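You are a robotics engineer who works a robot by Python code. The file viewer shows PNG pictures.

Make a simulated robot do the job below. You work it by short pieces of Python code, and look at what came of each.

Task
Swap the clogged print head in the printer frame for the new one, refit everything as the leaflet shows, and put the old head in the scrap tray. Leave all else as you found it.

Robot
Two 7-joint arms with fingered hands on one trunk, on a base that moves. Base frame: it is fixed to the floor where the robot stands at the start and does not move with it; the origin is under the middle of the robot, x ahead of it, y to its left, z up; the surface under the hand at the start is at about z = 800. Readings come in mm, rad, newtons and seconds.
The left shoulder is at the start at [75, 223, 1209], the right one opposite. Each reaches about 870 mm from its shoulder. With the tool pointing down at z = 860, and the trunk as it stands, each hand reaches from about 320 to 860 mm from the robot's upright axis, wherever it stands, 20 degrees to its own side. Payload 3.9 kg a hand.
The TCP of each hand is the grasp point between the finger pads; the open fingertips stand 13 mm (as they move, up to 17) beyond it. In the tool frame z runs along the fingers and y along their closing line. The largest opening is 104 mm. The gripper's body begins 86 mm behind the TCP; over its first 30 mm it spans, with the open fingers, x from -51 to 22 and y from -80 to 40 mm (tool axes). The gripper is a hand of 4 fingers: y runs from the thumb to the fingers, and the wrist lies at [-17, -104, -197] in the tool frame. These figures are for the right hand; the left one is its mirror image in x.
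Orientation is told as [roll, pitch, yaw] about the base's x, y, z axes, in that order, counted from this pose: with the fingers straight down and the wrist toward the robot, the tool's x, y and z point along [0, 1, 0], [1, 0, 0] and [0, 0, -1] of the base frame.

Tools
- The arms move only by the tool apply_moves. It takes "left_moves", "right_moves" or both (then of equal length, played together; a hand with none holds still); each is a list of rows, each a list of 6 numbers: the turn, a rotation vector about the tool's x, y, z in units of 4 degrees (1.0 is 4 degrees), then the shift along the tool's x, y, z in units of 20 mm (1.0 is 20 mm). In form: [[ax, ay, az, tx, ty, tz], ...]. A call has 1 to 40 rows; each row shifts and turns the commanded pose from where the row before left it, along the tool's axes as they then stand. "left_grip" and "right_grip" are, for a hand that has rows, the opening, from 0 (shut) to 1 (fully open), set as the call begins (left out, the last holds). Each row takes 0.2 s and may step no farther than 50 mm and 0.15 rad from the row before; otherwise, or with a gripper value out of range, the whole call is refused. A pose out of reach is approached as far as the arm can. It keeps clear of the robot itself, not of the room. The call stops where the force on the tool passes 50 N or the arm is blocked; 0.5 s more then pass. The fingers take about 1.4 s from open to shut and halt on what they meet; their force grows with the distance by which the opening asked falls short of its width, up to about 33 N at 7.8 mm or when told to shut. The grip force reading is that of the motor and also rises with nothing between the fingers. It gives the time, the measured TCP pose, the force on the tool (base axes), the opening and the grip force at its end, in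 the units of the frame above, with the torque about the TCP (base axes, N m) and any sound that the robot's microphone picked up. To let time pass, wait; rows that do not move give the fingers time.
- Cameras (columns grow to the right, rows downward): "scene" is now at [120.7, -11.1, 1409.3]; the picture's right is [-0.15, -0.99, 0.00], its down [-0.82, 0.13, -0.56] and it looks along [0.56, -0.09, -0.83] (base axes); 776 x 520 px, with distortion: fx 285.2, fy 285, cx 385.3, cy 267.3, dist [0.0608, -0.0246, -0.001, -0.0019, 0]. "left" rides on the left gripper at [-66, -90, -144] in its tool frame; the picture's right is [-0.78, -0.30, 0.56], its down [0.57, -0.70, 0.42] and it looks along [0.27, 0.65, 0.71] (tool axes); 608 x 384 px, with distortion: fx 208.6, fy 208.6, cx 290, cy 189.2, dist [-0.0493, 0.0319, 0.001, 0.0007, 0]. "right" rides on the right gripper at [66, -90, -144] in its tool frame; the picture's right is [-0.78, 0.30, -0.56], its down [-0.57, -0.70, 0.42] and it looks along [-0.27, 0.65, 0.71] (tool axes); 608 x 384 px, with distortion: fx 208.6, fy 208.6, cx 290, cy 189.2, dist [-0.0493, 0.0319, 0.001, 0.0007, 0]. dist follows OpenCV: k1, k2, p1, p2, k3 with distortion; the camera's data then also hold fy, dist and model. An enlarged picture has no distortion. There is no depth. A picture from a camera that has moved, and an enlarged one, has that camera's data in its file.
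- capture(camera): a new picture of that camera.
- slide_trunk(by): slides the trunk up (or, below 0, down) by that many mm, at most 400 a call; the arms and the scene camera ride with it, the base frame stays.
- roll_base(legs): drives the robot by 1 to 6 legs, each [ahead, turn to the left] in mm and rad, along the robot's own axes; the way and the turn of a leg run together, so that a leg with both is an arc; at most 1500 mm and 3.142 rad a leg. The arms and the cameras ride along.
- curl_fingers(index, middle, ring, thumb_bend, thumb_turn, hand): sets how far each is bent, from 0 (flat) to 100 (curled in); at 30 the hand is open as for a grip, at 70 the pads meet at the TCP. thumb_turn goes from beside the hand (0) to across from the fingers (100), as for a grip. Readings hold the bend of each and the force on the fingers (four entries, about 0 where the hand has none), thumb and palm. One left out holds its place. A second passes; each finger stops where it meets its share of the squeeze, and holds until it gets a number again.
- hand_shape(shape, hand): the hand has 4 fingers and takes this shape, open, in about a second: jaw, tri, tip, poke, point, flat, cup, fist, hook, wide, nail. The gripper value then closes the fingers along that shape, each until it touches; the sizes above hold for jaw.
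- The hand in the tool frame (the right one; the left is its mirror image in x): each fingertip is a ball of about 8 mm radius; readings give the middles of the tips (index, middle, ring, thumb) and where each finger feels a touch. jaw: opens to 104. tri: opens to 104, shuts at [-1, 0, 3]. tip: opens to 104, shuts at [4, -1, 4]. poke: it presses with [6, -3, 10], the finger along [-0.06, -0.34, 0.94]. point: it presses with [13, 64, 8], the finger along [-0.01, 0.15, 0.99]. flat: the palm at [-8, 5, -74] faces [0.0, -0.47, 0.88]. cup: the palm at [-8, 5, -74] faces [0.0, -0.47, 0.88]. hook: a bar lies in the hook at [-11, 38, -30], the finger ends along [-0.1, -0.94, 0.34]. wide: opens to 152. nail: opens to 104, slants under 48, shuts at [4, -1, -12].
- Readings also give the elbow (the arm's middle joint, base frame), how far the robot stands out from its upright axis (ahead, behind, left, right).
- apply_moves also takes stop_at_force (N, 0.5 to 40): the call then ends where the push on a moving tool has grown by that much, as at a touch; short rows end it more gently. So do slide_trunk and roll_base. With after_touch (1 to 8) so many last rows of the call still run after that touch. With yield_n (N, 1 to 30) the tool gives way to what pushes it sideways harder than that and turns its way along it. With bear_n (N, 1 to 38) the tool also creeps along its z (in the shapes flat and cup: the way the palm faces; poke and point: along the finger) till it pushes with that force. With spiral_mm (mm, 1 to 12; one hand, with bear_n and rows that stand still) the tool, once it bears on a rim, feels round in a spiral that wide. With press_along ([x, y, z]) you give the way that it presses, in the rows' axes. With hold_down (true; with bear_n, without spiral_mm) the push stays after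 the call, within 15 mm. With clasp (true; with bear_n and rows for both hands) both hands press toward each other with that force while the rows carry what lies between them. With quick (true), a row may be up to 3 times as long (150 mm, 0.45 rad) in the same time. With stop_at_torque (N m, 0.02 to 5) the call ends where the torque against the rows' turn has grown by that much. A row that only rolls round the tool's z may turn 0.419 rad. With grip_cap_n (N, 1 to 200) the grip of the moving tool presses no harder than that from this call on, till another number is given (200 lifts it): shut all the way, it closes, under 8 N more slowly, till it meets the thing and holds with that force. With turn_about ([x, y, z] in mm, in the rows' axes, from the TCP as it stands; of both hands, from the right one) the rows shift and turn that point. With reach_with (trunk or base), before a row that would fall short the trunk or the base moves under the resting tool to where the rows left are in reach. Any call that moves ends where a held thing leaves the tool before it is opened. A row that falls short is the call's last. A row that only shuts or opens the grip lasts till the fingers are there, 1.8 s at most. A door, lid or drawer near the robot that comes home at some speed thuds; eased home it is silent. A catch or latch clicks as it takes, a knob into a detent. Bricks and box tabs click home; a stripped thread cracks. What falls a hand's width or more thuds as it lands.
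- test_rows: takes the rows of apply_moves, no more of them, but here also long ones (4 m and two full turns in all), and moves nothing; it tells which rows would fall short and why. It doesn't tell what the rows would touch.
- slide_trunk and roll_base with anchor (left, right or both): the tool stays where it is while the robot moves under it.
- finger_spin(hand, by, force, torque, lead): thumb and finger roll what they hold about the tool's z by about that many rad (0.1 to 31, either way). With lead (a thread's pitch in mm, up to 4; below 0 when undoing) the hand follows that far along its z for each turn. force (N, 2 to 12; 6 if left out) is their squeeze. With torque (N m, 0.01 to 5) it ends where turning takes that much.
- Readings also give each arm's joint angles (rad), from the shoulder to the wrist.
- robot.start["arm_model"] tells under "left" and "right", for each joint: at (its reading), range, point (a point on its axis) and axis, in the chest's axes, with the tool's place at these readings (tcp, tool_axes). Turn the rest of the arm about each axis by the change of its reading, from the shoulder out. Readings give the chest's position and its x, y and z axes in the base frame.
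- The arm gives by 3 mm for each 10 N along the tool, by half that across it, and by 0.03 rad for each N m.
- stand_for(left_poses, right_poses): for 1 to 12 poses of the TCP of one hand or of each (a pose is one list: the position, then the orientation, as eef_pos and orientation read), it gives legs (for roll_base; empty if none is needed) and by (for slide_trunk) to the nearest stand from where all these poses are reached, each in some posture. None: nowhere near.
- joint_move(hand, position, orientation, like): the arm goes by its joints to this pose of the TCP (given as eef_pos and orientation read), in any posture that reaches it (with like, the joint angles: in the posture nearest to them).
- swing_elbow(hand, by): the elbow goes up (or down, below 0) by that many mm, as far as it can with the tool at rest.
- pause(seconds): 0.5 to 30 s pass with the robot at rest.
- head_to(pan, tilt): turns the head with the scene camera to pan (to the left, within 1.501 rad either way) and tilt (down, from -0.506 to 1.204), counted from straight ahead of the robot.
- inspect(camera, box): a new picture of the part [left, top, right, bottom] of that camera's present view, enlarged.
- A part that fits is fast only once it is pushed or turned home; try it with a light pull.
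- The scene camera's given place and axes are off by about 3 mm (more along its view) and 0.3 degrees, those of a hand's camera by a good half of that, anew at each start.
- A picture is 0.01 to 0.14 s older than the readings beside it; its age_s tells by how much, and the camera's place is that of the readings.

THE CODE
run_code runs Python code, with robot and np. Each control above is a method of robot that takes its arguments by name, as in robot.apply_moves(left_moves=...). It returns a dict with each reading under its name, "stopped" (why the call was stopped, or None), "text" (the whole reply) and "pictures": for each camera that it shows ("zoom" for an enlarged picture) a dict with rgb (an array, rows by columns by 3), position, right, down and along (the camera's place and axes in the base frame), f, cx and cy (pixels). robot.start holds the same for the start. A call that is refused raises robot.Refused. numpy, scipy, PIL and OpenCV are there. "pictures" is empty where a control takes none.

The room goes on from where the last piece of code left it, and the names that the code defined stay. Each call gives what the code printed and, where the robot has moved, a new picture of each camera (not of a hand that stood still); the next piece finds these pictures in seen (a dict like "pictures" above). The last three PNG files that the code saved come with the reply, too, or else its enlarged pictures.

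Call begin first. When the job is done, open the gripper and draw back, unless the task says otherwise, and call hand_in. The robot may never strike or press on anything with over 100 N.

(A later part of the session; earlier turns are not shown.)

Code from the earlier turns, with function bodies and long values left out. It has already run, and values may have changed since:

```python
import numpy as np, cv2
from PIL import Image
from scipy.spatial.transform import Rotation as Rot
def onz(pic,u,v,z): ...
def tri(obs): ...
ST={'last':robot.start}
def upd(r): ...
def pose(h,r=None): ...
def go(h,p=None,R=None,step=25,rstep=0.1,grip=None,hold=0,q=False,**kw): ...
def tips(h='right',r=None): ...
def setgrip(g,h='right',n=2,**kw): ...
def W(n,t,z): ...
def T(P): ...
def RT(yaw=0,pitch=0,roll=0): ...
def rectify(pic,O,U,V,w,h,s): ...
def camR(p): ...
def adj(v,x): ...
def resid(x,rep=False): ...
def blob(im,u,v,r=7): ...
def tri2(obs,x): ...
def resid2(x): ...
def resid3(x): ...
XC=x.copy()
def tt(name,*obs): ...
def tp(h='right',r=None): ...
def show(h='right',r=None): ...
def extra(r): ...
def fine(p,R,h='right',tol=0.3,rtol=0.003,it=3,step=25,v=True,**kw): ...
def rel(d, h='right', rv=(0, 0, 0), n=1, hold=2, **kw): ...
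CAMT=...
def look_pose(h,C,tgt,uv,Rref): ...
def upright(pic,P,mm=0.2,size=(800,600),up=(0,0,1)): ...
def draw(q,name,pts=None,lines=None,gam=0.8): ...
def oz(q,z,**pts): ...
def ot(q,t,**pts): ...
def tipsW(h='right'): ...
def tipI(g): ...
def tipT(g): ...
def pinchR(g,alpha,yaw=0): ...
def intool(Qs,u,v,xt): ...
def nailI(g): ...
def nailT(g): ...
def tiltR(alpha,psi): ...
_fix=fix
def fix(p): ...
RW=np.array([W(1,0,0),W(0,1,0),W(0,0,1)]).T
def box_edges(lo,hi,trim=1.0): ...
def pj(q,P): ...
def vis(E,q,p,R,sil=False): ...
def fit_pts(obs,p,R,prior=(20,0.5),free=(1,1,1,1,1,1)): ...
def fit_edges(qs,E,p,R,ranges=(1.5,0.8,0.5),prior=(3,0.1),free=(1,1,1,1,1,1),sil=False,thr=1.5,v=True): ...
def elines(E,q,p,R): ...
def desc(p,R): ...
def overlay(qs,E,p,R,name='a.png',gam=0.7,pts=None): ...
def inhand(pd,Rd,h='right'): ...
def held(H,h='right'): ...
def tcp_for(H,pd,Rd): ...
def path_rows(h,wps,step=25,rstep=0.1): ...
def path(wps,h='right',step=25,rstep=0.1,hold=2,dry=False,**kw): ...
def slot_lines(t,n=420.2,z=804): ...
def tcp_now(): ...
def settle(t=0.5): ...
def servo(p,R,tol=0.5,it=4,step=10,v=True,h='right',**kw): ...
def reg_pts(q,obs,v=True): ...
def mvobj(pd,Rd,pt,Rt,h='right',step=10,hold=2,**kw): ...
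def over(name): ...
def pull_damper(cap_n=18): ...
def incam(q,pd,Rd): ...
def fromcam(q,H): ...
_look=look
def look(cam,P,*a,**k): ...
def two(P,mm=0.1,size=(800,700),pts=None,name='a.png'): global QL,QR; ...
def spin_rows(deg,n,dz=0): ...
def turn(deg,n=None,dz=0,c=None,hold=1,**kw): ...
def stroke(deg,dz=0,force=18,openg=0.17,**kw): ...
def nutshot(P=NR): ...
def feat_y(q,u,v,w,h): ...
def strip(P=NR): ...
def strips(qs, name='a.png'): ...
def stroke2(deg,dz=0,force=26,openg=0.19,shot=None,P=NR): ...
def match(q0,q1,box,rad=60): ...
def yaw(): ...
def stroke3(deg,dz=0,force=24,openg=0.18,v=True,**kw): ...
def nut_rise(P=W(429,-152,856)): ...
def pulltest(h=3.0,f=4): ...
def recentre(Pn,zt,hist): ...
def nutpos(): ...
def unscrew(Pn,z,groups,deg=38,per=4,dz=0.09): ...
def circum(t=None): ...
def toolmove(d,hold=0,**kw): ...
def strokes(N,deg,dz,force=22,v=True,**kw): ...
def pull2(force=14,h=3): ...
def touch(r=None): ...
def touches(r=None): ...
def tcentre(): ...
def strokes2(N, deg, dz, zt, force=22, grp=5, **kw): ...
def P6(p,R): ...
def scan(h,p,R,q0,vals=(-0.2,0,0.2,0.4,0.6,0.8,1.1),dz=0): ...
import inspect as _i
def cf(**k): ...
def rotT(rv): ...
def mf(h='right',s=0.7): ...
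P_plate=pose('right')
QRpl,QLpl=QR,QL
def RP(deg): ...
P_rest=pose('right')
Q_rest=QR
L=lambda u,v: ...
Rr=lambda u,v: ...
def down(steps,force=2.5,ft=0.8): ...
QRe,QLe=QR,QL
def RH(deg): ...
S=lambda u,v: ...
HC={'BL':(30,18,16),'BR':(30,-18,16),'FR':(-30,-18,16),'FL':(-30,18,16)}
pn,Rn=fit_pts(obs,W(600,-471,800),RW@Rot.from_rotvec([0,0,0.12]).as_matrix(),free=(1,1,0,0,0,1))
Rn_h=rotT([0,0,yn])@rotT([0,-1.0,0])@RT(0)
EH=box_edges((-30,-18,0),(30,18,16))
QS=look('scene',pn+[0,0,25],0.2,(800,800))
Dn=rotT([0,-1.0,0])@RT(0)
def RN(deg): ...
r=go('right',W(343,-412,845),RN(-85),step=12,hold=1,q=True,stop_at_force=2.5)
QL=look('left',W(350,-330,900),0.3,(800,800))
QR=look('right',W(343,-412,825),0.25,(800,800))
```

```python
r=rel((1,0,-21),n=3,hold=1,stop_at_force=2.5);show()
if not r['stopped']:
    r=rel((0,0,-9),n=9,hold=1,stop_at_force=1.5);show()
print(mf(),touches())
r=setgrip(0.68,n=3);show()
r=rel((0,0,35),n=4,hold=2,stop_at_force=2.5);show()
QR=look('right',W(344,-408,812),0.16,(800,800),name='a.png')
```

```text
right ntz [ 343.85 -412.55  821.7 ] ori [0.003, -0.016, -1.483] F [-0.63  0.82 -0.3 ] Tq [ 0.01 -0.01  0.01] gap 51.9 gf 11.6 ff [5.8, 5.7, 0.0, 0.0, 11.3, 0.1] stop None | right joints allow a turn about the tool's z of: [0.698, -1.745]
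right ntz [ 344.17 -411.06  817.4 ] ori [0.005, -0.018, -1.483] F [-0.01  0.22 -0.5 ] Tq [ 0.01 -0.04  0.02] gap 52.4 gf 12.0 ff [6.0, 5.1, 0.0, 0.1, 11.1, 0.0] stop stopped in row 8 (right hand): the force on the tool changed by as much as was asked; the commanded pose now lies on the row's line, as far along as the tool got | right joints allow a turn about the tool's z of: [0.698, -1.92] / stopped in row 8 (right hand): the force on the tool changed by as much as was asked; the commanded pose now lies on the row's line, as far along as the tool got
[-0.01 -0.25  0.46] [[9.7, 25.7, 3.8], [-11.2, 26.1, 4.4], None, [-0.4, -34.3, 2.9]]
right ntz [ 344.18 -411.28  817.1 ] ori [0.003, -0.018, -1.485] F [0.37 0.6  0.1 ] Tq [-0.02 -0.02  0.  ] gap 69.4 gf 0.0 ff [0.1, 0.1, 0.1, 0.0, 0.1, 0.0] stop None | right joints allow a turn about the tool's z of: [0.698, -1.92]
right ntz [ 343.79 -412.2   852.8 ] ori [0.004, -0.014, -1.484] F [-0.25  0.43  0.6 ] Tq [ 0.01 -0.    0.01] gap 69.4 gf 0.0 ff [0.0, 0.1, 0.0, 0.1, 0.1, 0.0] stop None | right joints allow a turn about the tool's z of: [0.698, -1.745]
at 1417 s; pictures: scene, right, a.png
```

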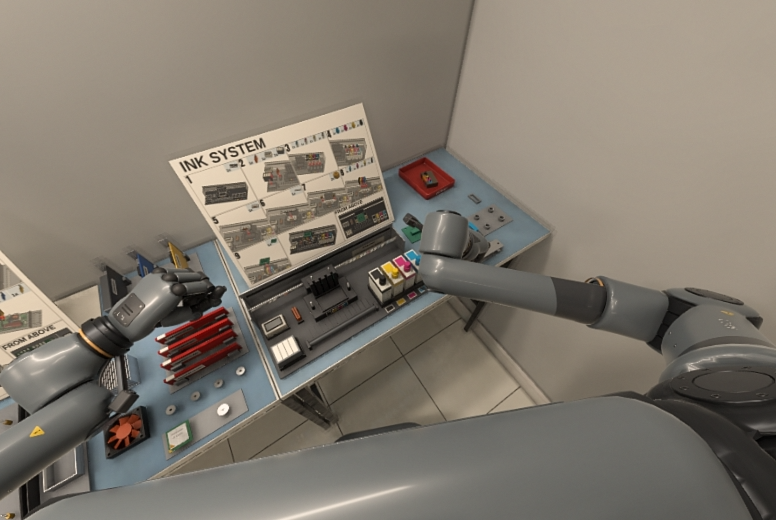

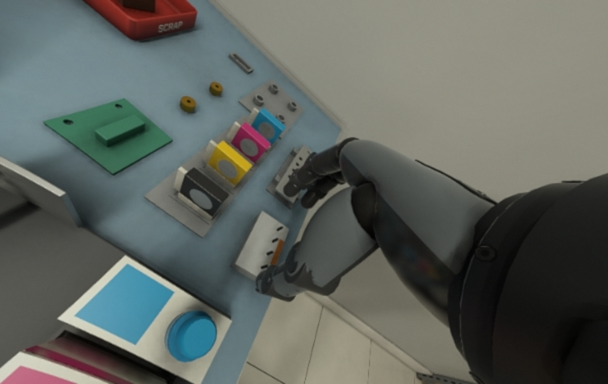

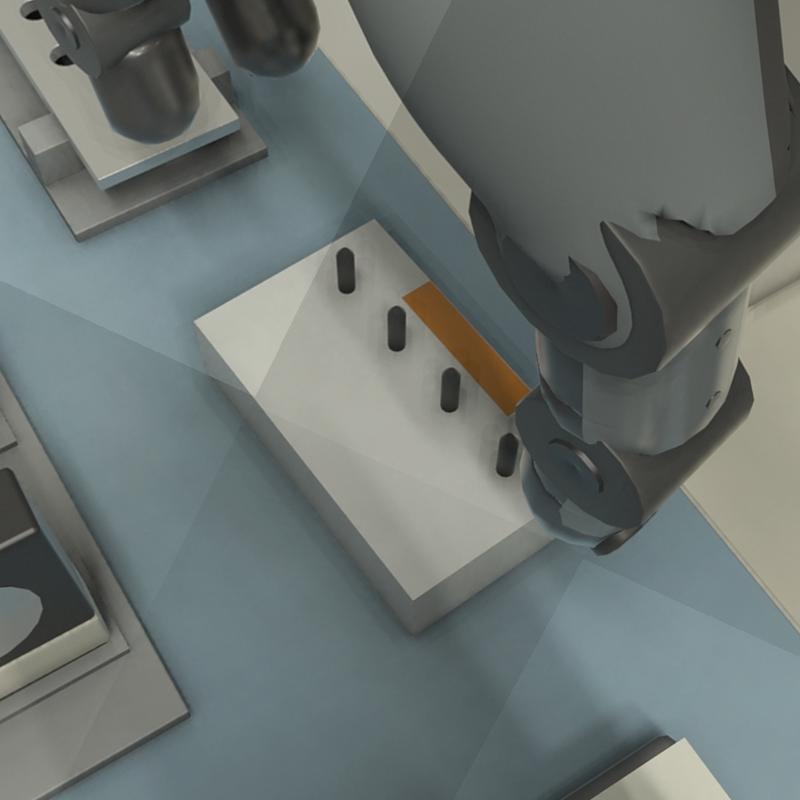

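```python
obs=[(QR,HC['BL'],np.array((194,323))),(QR,HC['BR'],np.array((374,220))),(QR,HC['FL'],np.array((413,600))),(QR,(-30,18,0),np.array((415,634)))]
pn,Rn=fit_pts(obs,W(344,-408,800),RW@Rot.from_rotvec([0,0,-1.48]).as_matrix(),free=(1,1,0,0,0,1))
yn=np.degrees(Rot.from_matrix(RW.T@Rn).as_rotvec())[2];print(T(pn),yn)
r=path([(W(344,-412,900),RN(-85)),(W(400,-440,940),RN(-40)),(W(400,-430,950),RN(10))],hold=0)
r=path([(W(338,-410,940),RN(yn+180-9))],hold=1);print(r['right_joint angles'],T(np.array(r['right_elbow'])))
r=upd(robot.hand_shape(shape='jaw',hand='right'))
r=setgrip(0.70,n=5,grip_cap_n=18);print(r['right_bend'],r['right_finger_gap'],r['right_fingertips'])
cf(ring=32,index=45)
QR=look('right',pn+[0,0,10],0.16,(800,800));overlay([QR],EH,pn,Rn)
```

```text
pt rms mm 0.37
[ 345.57 -407.67  800.  ] -85.25841697909112
right ntz [ 400.82 -429.25  950.1 ] ori [-0.001, -0.01, 0.173] F [ 0.41 -0.07  0.1 ] Tq [0.03 0.01 0.03] gap 69.4 gf 0.0 ff [0.0, 0.1, 0.1, 0.0, 0.1, 0.0] stop None | right joints allow a turn about the tool's z of: [2.443, -3.316]
right ntz [ 339.   -410.66  939.5 ] ori [-0.006, -0.022, 1.503] F [0.16 0.37 0.3 ] Tq [ 0.04 -0.01 -0.02] gap 69.4 gf 0.0 ff [0.0, 0.1, 0.0, 0.0, 0.0, 0.1] stop None | right joints allow a turn about the tool's z of: [3.665, -2.269]
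[0.698, 1.339, -0.691, 1.887, 2.094, -1.388, -1.321] [  -3.59 -527.05 1167.  ]
[42.0, 42.0, 42.0, 41.0, 99.0] 74.7 [[11.1, 44.1, 3.4], [-10.9, 43.4, 4.0], [-32.5, 44.2, 0.8], [0.7, -46.0, 2.4]]
[45.0, 42.0, 33.0, 41.0, 99.0] gap 71.6 [[10.7, 40.4, 4.3], [-10.9, 43.4, 4.0], [-34.4, 56.0, -0.6], [0.7, -46.0, 2.4]] ff [0.1, 0.0, 0.0, 0.0, 0.0, 0.0] gf 0.0 |  []
at 1428 s; pictures: scene, right, a.png
```

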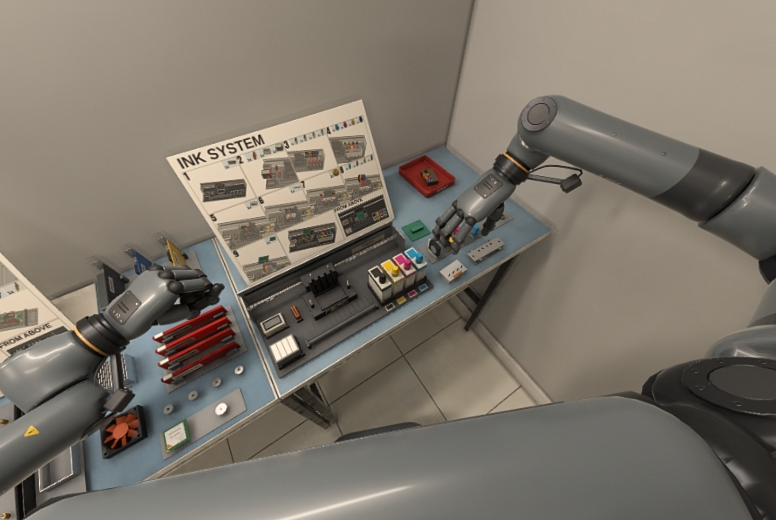

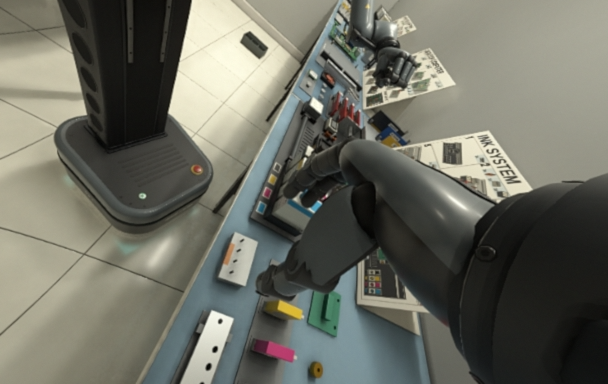

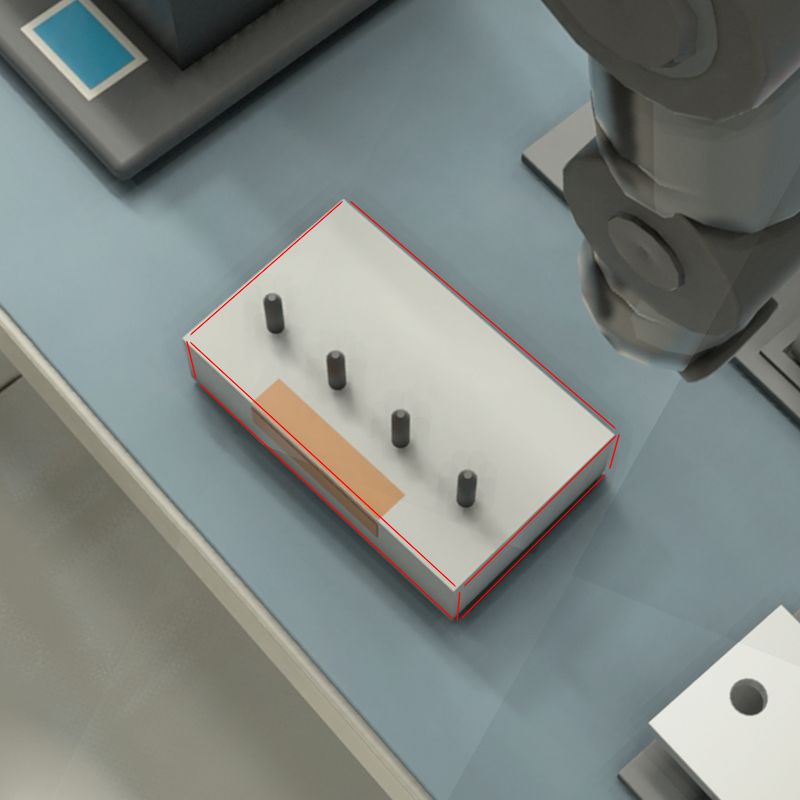

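```python
cf(ring=37)
Rg=RN(yn+180-9)
Pg=pn+Rn@np.array([-37.4,0,13.7])-Rg@np.array([-0.3,37.5,4.0]);print(T(Pg))
r=go('right',Pg+[0,0,22],Rg,step=12,hold=2,q=True,stop_at_force=2.5);show()
QR=look('right',pn+[0,0,18],0.16,(800,800));QS=look('scene',pn+[0,0,18],0.18,(800,800))
p1,R1=fit_edges([QR],EH,pn,Rn,ranges=(2,1,0.5),free=(1,1,1,0,0,1));print(T(p1),np.degrees(Rot.from_matrix(RW.T@R1).as_rotvec()))
overlay([QR,QS],EH,p1,R1,pts=list(tipsW()))
```

```text
[45.0, 42.0, 37.0, 41.0, 99.0] gap 71.6 [[10.7, 40.4, 4.3], [-10.9, 43.4, 4.0], [-33.5, 50.3, 0.0], [0.7, -46.0, 2.4]] ff [0.0, 0.0, 0.0, 0.0, 0.1, 0.1] gf 0.1 |  []
[ 339.39 -407.84  817.04]
right ntz [ 337.98 -406.73  837.  ] ori [0.001, -0.017, 1.5] F [-0.3 -0.2 -0.1] Tq [ 0.   -0.02 -0.01] gap 71.6 gf 0.1 ff [0.0, 0.0, 0.1, 0.1, 0.1, 0.1] stop None | right joints allow a turn about the tool's z of: [3.665, -2.269]
edge fit n 216 median mm 0.092
[ 345.05 -408.27  799.77] [  0.     0.   -85.23]
at 1434 s; pictures: scene, right, a.png
```

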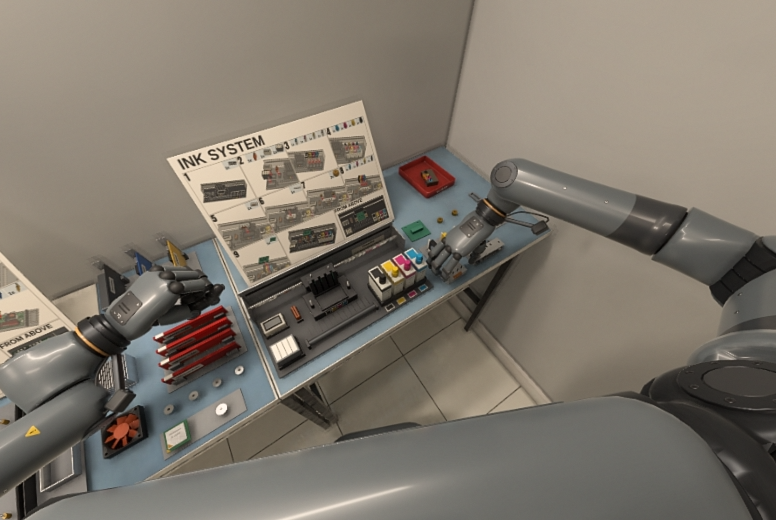

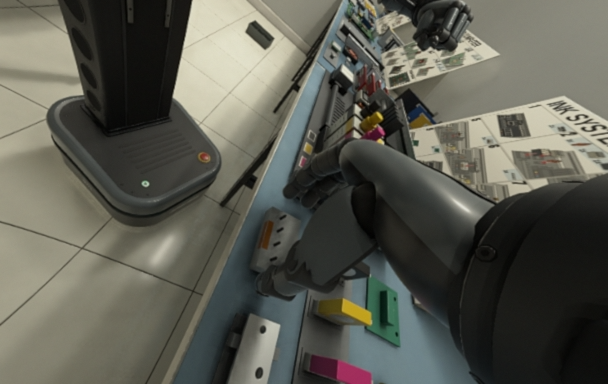

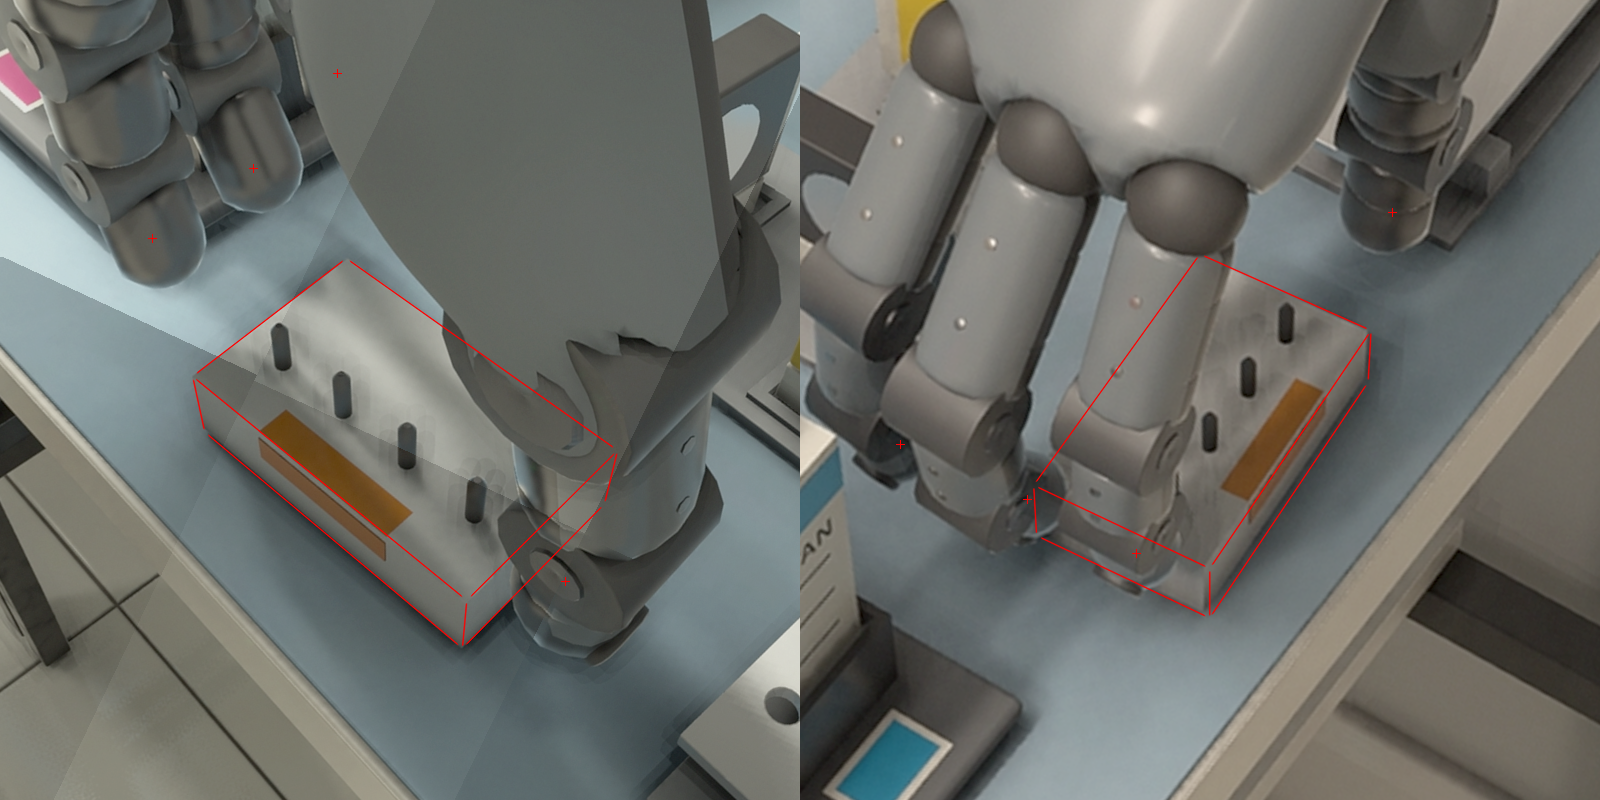

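```python
r=rel((0.8,-0.8,-20.3),n=5,hold=2,stop_at_force=2.5);show();print(touches())
QR=look('right',pn+[0,0,12],0.16,(800,800))
p1,R1=fit_edges([QR],EH,pn,Rn,ranges=(2,1,0.5),free=(1,1,1,0,0,1));print(T(p1),np.degrees(Rot.from_matrix(RW.T@R1).as_rotvec()))
print('tips in head frame',np.round((tipsW()-p1)@R1,1))
overlay([QR],EH,p1,R1,pts=list(tipsW()))
```

```text
right ntz [ 338.66 -408.44  818.6 ] ori [0.001, -0.017, 1.5] F [ 0.12 -0.49 -0.4 ] Tq [-0.02  0.01  0.02] gap 71.6 gf 0.0 ff [0.1, 0.0, 0.0, 0.0, 0.0, 0.0] stop None | right joints allow a turn about the tool's z of: [3.142, -2.269]
[None, None, None, None]
edge fit n 194 median mm 0.115
[ 346.07 -406.97  799.83] [  0.     0.   -85.21]
tips in head frame [[-40.8 -11.9  15.2]
 [-40.4   9.9  15.5]
 [-43.7  33.3  19.6]
 [ 46.2 -15.3  15.6]]
at 1435 s; pictures: scene, right, a.png
```

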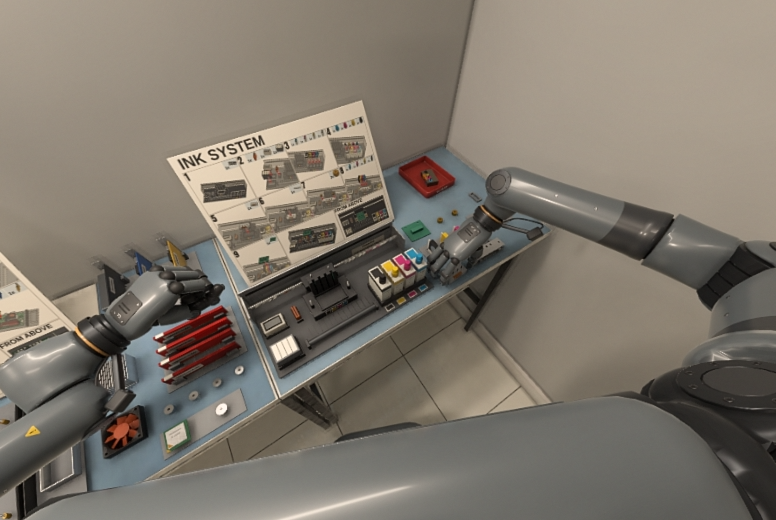

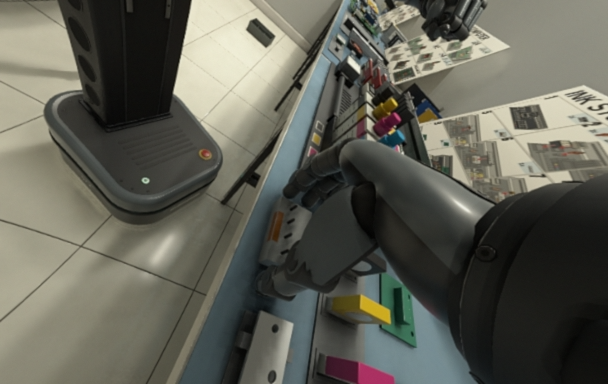

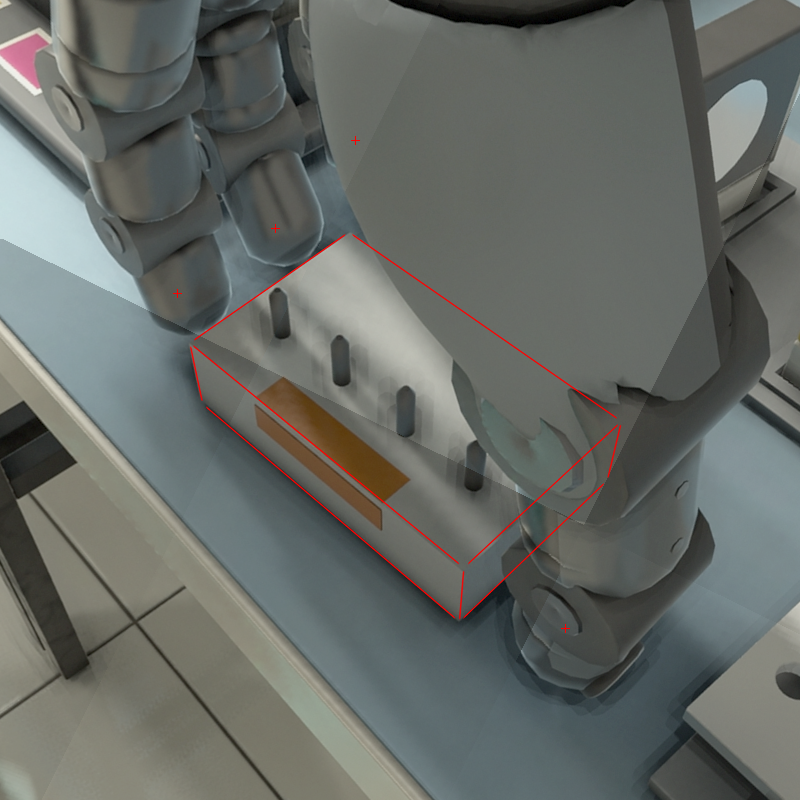

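```python
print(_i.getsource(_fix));print(CAMT['right']);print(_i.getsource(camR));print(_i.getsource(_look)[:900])
p,R=pose('right');print(R.T@(QR['position']-p), np.round(R.T@QR['Rc'],4))
for q,P in((QRpl,P_plate),(Q_rest,P_rest)): print(P[1].T@(q['position']-P[0]), np.round(P[1].T@q['Rc'],4).tolist())
```

```text
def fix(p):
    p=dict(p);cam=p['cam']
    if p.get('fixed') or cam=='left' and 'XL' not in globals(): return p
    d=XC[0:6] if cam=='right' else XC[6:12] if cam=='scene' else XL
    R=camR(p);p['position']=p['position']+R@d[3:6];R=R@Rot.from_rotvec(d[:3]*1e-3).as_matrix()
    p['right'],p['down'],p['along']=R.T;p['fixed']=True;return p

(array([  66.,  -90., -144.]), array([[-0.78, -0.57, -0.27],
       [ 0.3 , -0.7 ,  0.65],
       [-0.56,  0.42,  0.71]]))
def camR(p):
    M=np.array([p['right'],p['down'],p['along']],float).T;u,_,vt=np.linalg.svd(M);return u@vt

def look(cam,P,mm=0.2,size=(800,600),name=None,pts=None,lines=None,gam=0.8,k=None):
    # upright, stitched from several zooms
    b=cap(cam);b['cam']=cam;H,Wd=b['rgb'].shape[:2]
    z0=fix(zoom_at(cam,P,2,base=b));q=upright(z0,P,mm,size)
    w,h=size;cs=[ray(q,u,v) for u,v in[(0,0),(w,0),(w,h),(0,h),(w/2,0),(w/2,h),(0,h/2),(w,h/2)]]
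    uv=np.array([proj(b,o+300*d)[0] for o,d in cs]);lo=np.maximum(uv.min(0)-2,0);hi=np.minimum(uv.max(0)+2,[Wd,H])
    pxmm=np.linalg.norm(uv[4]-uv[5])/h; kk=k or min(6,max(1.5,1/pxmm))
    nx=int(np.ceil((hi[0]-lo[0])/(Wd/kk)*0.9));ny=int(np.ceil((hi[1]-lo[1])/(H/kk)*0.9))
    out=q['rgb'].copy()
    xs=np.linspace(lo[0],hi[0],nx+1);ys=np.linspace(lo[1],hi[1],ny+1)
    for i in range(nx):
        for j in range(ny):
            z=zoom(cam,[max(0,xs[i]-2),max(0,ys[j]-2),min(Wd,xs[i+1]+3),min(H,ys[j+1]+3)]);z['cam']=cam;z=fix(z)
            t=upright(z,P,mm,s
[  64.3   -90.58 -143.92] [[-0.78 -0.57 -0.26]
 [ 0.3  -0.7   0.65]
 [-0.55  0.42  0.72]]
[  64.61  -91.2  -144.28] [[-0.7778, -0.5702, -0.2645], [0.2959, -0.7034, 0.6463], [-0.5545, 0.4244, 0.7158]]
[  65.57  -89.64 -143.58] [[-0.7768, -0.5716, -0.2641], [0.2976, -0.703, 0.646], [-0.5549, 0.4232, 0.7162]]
at 1435 s; pictures: none, as the robot has not moved
```

```python
u_,_,vt_=np.linalg.svd(CAMT['right'][1]);M0=u_@vt_
cC=CAMT['right'][0]+M0@XC[3:6];print(cC,XC[:6])
MC=np.mean([P[1].T@q['Rc'] for q,P in((QRpl,P_plate),(Q_rest,P_rest),(QR,pose('right')))],0);u_,_,vt_=np.linalg.svd(MC);MC=u_@vt_
def camtool(q):
    R=q['Rc']@MC.T;return q['position']-R@cC,R
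def tips_in(q,pd,Rd):
    p,R=camtool(q);return np.round((p+tips()@R.T-pd)@Rd,1)
print(T(camtool(QR)[0]));print(tips_in(QR,p1,R1))
```

```text
[  65.8   -91.09 -144.04] [-2.12 -2.8   0.35 -0.15  0.86 -0.68]
[ 339.97 -408.07  818.35]
[[-41.  -10.6  14.9]
 [-40.7  11.2  15.2]
 [-44.   34.6  19.3]
 [ 45.9 -13.9  15.4]]
at 1435 s; pictures: none, as the robot has not moved
```

```python
r=rel((0.1,0.5,-1.3),n=1,hold=2);show()
cf(index=47,middle=44,thumb_bend=47)
cf(index=60,middle=58,thumb_bend=66)
print(mf(),ST['last']['right_finger forces'],touches());show()
r=rel((0,0,15),n=4,hold=2);show();print(touches())
QR=look('right',pn+[0,0,27],0.14,(800,800))
p2,R2=fit_edges([QR],EH,p1+[0,0,15],R1,ranges=(3,1.5,0.8,0.5));print(T(p2),np.degrees(Rot.from_matrix(RW.T@R2).as_euler('xyz')))
print(tips_in(QR,p2,R2))
overlay([QR],EH,p2,R2,pts=list(tipsW()))
```

```text
right ntz [ 339.89 -407.12  816.8 ] ori [0.001, -0.015, 1.5] F [-1.04 -0.64  0.  ] Tq [ 0.01 -0.   -0.02] gap 71.6 gf 0.1 ff [0.0, 0.0, 0.0, 0.1, 0.0, 0.0] stop None | right joints allow a turn about the tool's z of: [3.142, -2.269]
[47.0, 44.0, 37.0, 45.0, 99.0] gap 62.1 [[10.0, 38.5, 3.6], [-11.4, 41.8, 3.3], [-33.5, 50.3, 0.0], [1.1, -39.1, 2.9]] ff [0.1, 0.0, 0.0, 0.0, 0.1, 0.0] gf 0.0 |  []
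[48.0, 46.0, 37.0, 42.0, 98.0] gap 56.2 [[9.9, 35.6, 5.6], [-10.7, 39.0, 4.7], [-33.5, 50.3, 0.0], [2.0, -35.4, 5.2]] ff [6.8, 5.2, 0.1, 0.0, 12.8, 0.1] gf 12.2 |  ['right_touch: [[8.6, 30.6, 4.6], [-12.1, 33.1, 4.7], -, [2.6, -29.3, 4.2]]']
[ 0.58 -0.65  2.54] [7.0, 5.2, 0.0, 0.0, 12.9, 0.1] [[9.1, 31.4, 5.0], [-12.1, 33.1, 4.7], None, [2.3, -28.6, 5.3]]
right ntz [ 339.02 -407.62  818.8 ] ori [0.001, -0.012, 1.501] F [0.67 0.04 2.8 ] Tq [-0.1  -0.05 -0.01] gap 56.2 gf 12.3 ff [7.0, 5.2, 0.0, 0.0, 12.9, 0.1] stop None | 
right ntz [ 338.51 -409.03  830.9 ] ori [-0.001, -0.014, 1.5] F [-0.19 -0.68  0.3 ] Tq [ 0.01 -0.02 -0.01] gap 56.2 gf 12.5 ff [7.2, 5.2, 0.0, 0.1, 12.4, 0.0] stop None | right joints allow a turn about the tool's z of: [3.142, -2.269]
[[9.9, 31.3, 4.6], [-11.4, 32.6, 5.3], None, [4.5, -29.5, 4.8]]
edge fit n 107 median mm 0.167
[ 344.17 -408.86  816.56] [  3.45  -2.88 -85.85]
[[-36.4  -9.2  13.2]
 [-36.7  11.7  12.9]
 [-44.3  36.2  16.7]
 [ 34.4 -12.4   9.3]]
at 1440 s; pictures: scene, right, a.png
```

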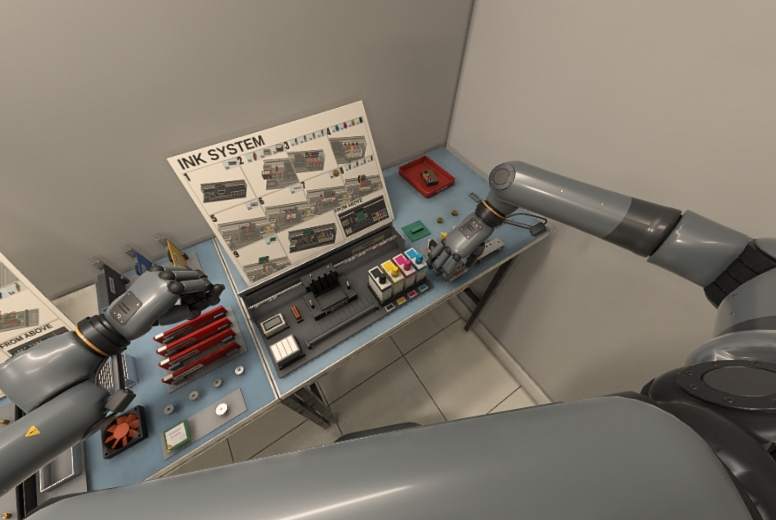

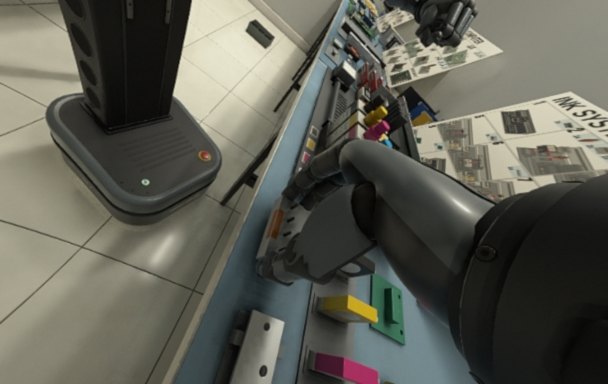

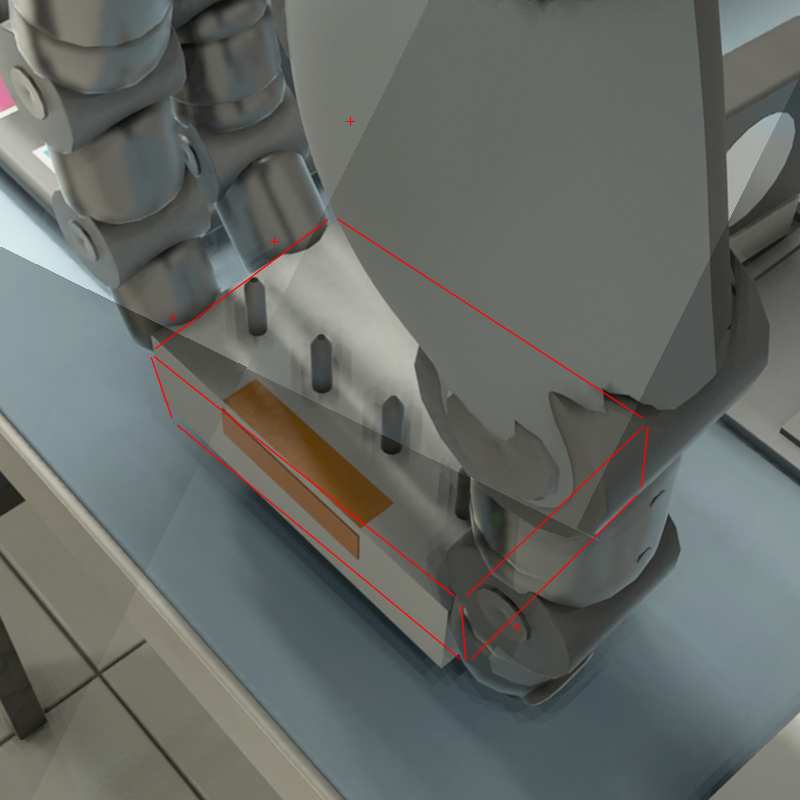

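```python
p,R=pose('right')
r=path([(p+[0,0,130],R)],step=16,hold=0);cf(ring=20)
Rs=RN(81)
r=path([(W(400,-300,965),Rs),(W(419,-119,960),Rs)],step=18,hold=1);print(r['right_joint angles'],r['right_elbow'],touches())
if r['right_elbow'][2]>1100:
    r=upd(robot.swing_elbow(hand='right',by=float(1075-r['right_elbow'][2])));print(r['right_joint angles'],r['right_elbow'])
r=go('right',W(419,-119,890),Rs,step=12,hold=2,q=True,stop_at_force=2.5);show();print(r['right_joint angles'],r['right_elbow'],touches())
two(W(428,-115,865),mm=0.15,size=(800,800))
```

```text
right ntz [ 340.13 -407.56  960.1 ] ori [-0.001, -0.014, 1.5] F [-0.28  0.12 -0.6 ] Tq [-0.03 -0.02  0.01] gap 56.2 gf 12.2 ff [7.2, 5.3, 0.1, 0.0, 12.3, 0.0] stop None | right joints allow a turn about the tool's z of: [3.665, -2.269]
[48.0, 46.0, 25.0, 42.0, 98.0] gap 56.2 [[9.9, 35.6, 5.6], [-10.7, 39.0, 4.7], [-35.5, 66.6, -3.4], [2.8, -35.0, 4.9]] ff [7.1, 5.2, 0.1, 0.0, 12.3, 0.0] gf 12.8 |  ['right_touch: [[10.2, 31.8, 4.8], [-11.7, 33.2, 4.6], -, [4.2, -29.1, 5.2]]']
right ntz [ 419.29 -121.07  962.2 ] ori [0.003, -0.023, 1.41] F [-0.14  0.17 -0.3 ] Tq [ 0.02 -0.01 -0.01] gap 56.1 gf 12.6 ff [7.1, 5.1, 0.1, 0.1, 12.3, 0.0] stop None | right joints allow a turn about the tool's z of: [2.967, -2.793]
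[1.016, 0.771, -0.993, 2.054, 1.599, -1.143, -0.48] [323.6, -361.1, 1120.3] [[9.5, 30.7, 5.0], [-11.1, 33.2, 5.1], None, [4.2, -29.0, 4.4]]
[0.908, 0.695, -0.881, 2.049, 1.522, -1.258, -0.482] [318.3, -354.1, 1087.6]
right ntz [ 418.91 -118.94  889.4 ] ori [0.001, -0.012, 1.408] F [ 0.3  -0.57 -0.7 ] Tq [-0.01  0.02 -0.05] gap 56.1 gf 12.0 ff [7.1, 5.2, 0.2, 0.1, 12.3, 0.0] stop None | right joints allow a turn about the tool's z of: [2.269, -2.793]
[0.827, 0.66, -0.99, 1.984, 1.403, -1.171, -0.555] [302.7, -350.4, 1063.9] [[9.7, 31.0, 5.2], [-12.5, 33.4, 5.2], None, [3.8, -29.2, 4.2]]
at 1451 s; pictures: scene, right, a.png
```

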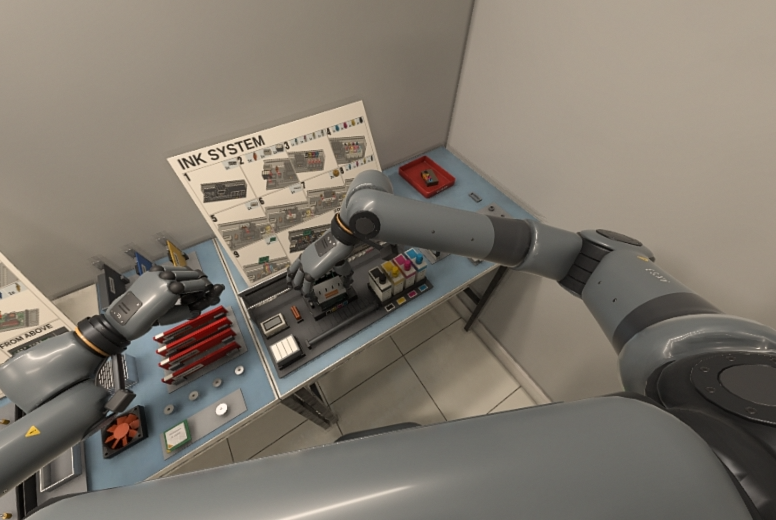

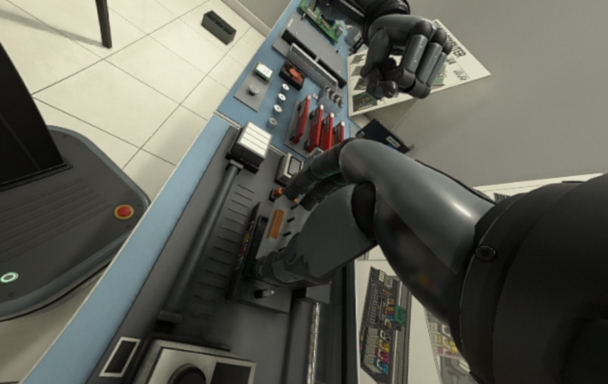

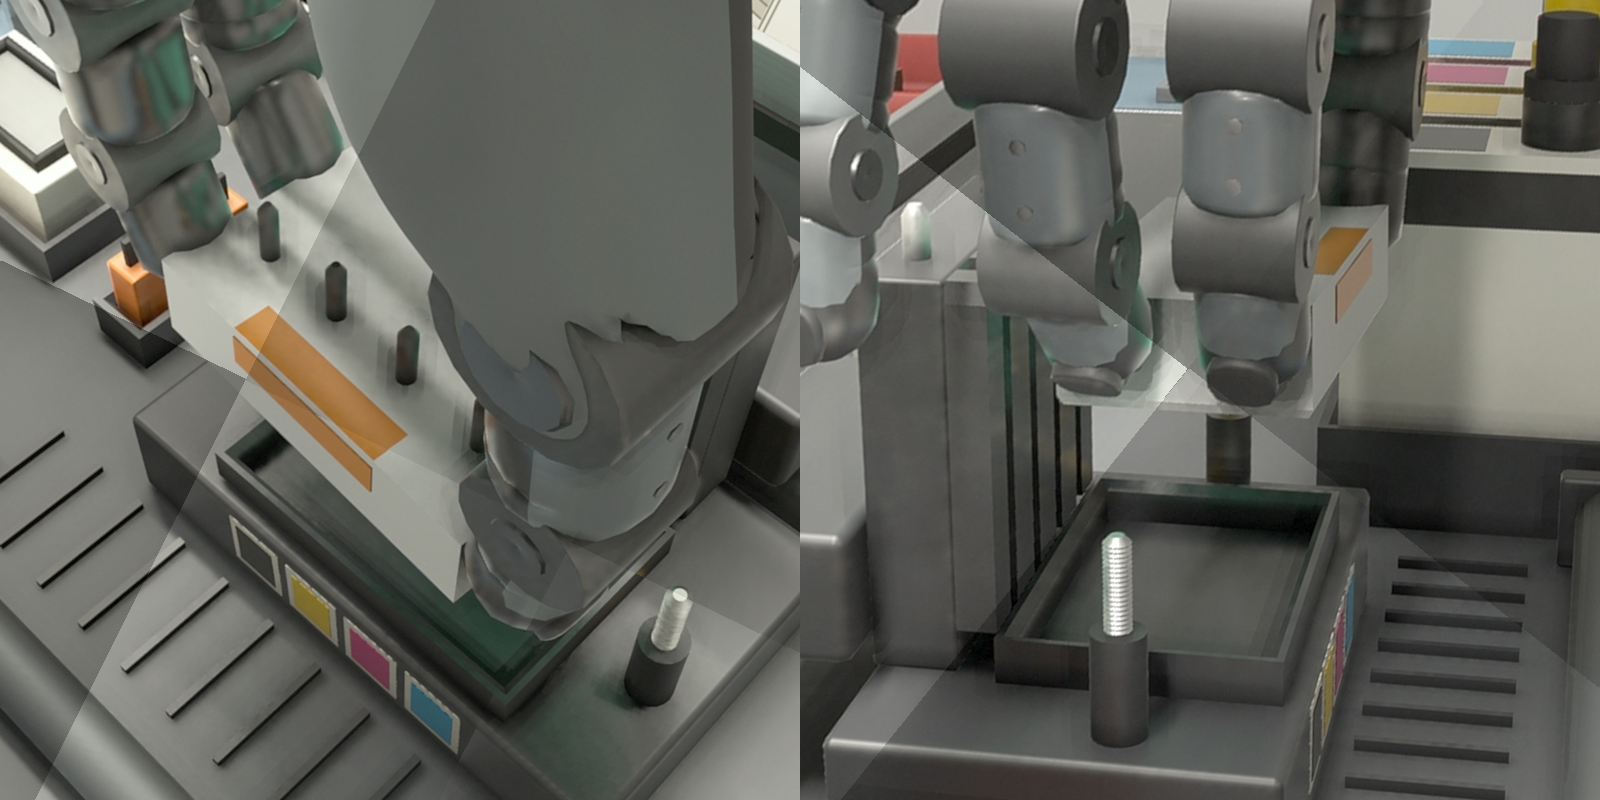

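```python
SL,SR=W(431.3,-73.2,860.5),W(431.6,-163.1,860.5);PL,PR=W(465.4,-98.07,897.5),W(465.45,-138.03,897.5)
reg_pts(QRe,[(SL,(194,141)),(SR,(657,539))])
reg_pts(QLe,[(SL,(333,390)),(SR,(448,183)),(PL,(122,44))])
RIM={}
RIM['FL']=tt('oFL',(QRe,167,357),(QLe,505,520));RIM['FR']=tt('oFR',(QRe,477,638),(QLe,562,347));RIM['BR']=tt('oBR',(QRe,668,452),(QLe,311,332))
tt('iFL',(QRe,181,357),(QLe,494,515));tt('iFR',(QRe,478,621),(QLe,554,351));tt('iBR',(QRe,653,453),(QLe,322,335));tt('iBL',(QRe,359,226),(QLe,220,492))
RIM['BL']=onz(QLe,207,494,837.5);print(T(RIM['BL']))
BFL=tt('baseFL',(QRe,72,305),(QLe,498,643))
reg_pts(QR,[(SR,(680,594)),(RIM['FL'],(217,454)),(BFL,(134,416))])
reg_pts(QL,[(SL,(317,535)),(RIM['BL'],(197,636)),(RIM['FL'],(483,662)),(RIM['FR'],(538,491)),(RIM['BR'],(300,478)),(PL,(115,203))])
A=np.array
obs=[(QR,(-30,-18,16),A((163,258))),(QR,(-30,-18,0),A((173,329))),(QR,(30,-18,0),A((454,600))),(QR,(30,-18,16),A((461,545))),
(QR,(-21,-5.9,26.2),A((267,204))),(QR,(-7,-5.9,26.2),A((335,263))),(QR,(7,-5.9,26.2),A((408,327))),(QR,(-21,-5.9,16),A((270,254))),(QR,(-7,-5.9,16),A((337,313))),(QR,(7,-5.9,16),A((406,378))),
(QL,(-30,-18,0),A((510,416))),(QL,(-30,-18,16),A((513,305))),(QL,(30,-18,16),A((588,207))),(QL,(30,-18,0),A((586,294))),(QL,(30,18,16),A((372,198))),(QL,(-30,18,0),A((260,403)))]
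Rseat=RW@Rot.from_rotvec([0,0,-np.pi/2]).as_matrix()
ph,Rh=fit_pts(obs,W(425,-118,872),Rseat);print(T(ph),np.degrees(Rot.from_matrix(RW.T@Rh@Rseat.T@RW).as_rotvec()))
print(tips_in(QR,ph,Rh));HH=incam(QR,ph,Rh)
overlay([QR,QL],EH,ph,Rh)
```

```text
reg right [-1.9   0.72 -0.82] res [ 0.03 -0.01 -0.07  0.04]
reg left [-0.16 -0.83 -0.02] res [-0.13 -0.1   0.21 -0.31 -0.07  0.41]
oFL [410.39 -86.26 837.51] [0.01, 0.01]
oFR [ 410.84 -150.85  837.59] [0.04, 0.04]
oBR [ 452.3  -151.15  836.91] [0.17, 0.17]
iFL [412.03 -87.72 837.39] [0.1, 0.1]
iFR [ 412.35 -149.23  837.57] [0.48, 0.48]
iBR [ 450.3  -149.73  837.16] [0.02, 0.02]
iBL [449.77 -89.8  835.75] [1.75, 1.75]
[452.37 -86.55 837.5 ]
baseFL [408.04 -65.43 830.1 ] [0.02, 0.02]
reg right [-1.66  1.13 -1.08] res [ 0.03 -0.25 -0.04  0.03 -0.03  0.24]
reg left [ 0.06 -1.12 -0.29] res [ 0.05 -0.25 -0.14 -0.05  0.33 -0.31  0.15  0.16 -0.4   0.14  0.02  0.32]
pt rms mm 0.41
[ 423.07 -117.21  872.53] [ 1.3   1.05 -3.79]
[[-35.7 -10.5  10.9]
 [-36.6   9.5  12.2]
 [-63.   38.3  20.3]
 [ 35.2 -10.4  12.4]]
at 1451 s; pictures: a.png
```

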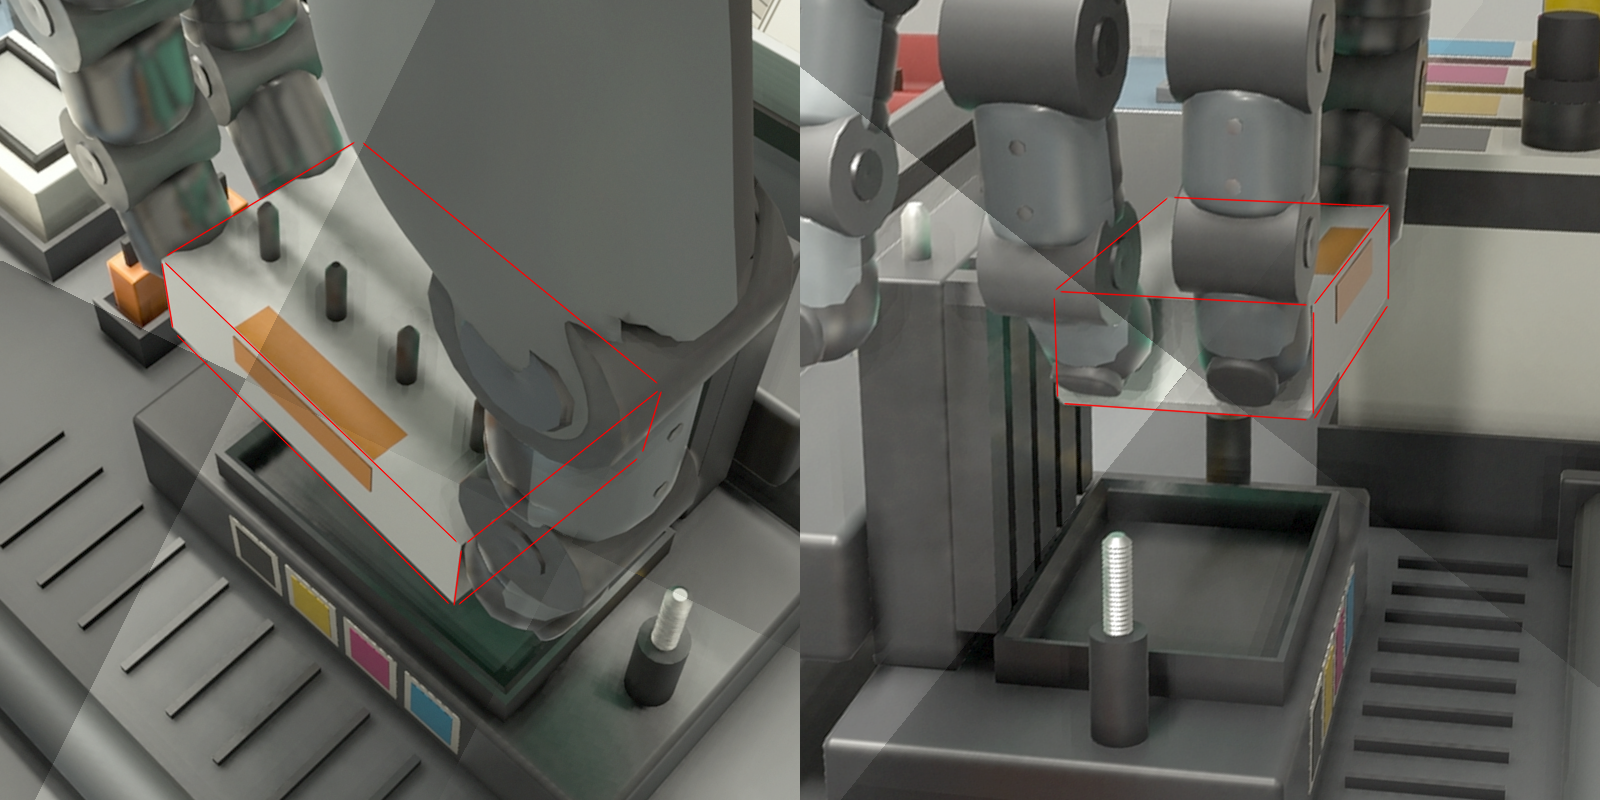

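```python
Rseat=RW@Rot.from_rotvec([0,0,np.radians(-89.8)]).as_matrix();Pseat=W(431.3,-118.35,830)
r=mvobj(ph,Rh,Pseat+W(-0.5,0,33),Rseat,step=5,hold=1,stop_at_force=2);show()
r=rel((0,0,-18),n=6,hold=2,stop_at_force=2);show();print(touches())
two(W(430,-115,850),mm=0.14,size=(800,800))
```

```text
right ntz [ 426.19 -119.49  881.7 ] ori [-0.021, 0.008, 1.484] F [ 0.   0.  -1.3] Tq [0.04 0.01 0.01] gap 56.1 gf 12.3 ff [7.2, 5.1, 0.0, 0.0, 12.3, 0.1] stop None | right joints allow a turn about the tool's z of: [2.443, -2.793]
right ntz [ 426.17 -119.04  861.1 ] ori [-0.021, 0.008, 1.484] F [ 1.04 -0.12 -0.8 ] Tq [ 0.01 -0.01 -0.01] gap 56.1 gf 12.2 ff [7.1, 5.1, 0.1, 0.0, 12.3, 0.1] stop None | right joints allow a turn about the tool's z of: [2.443, -2.793]
[[10.0, 30.6, 5.1], [-12.1, 33.4, 4.8], None, [4.3, -29.1, 5.5]]
at 1454 s; pictures: scene, right, a.png
```

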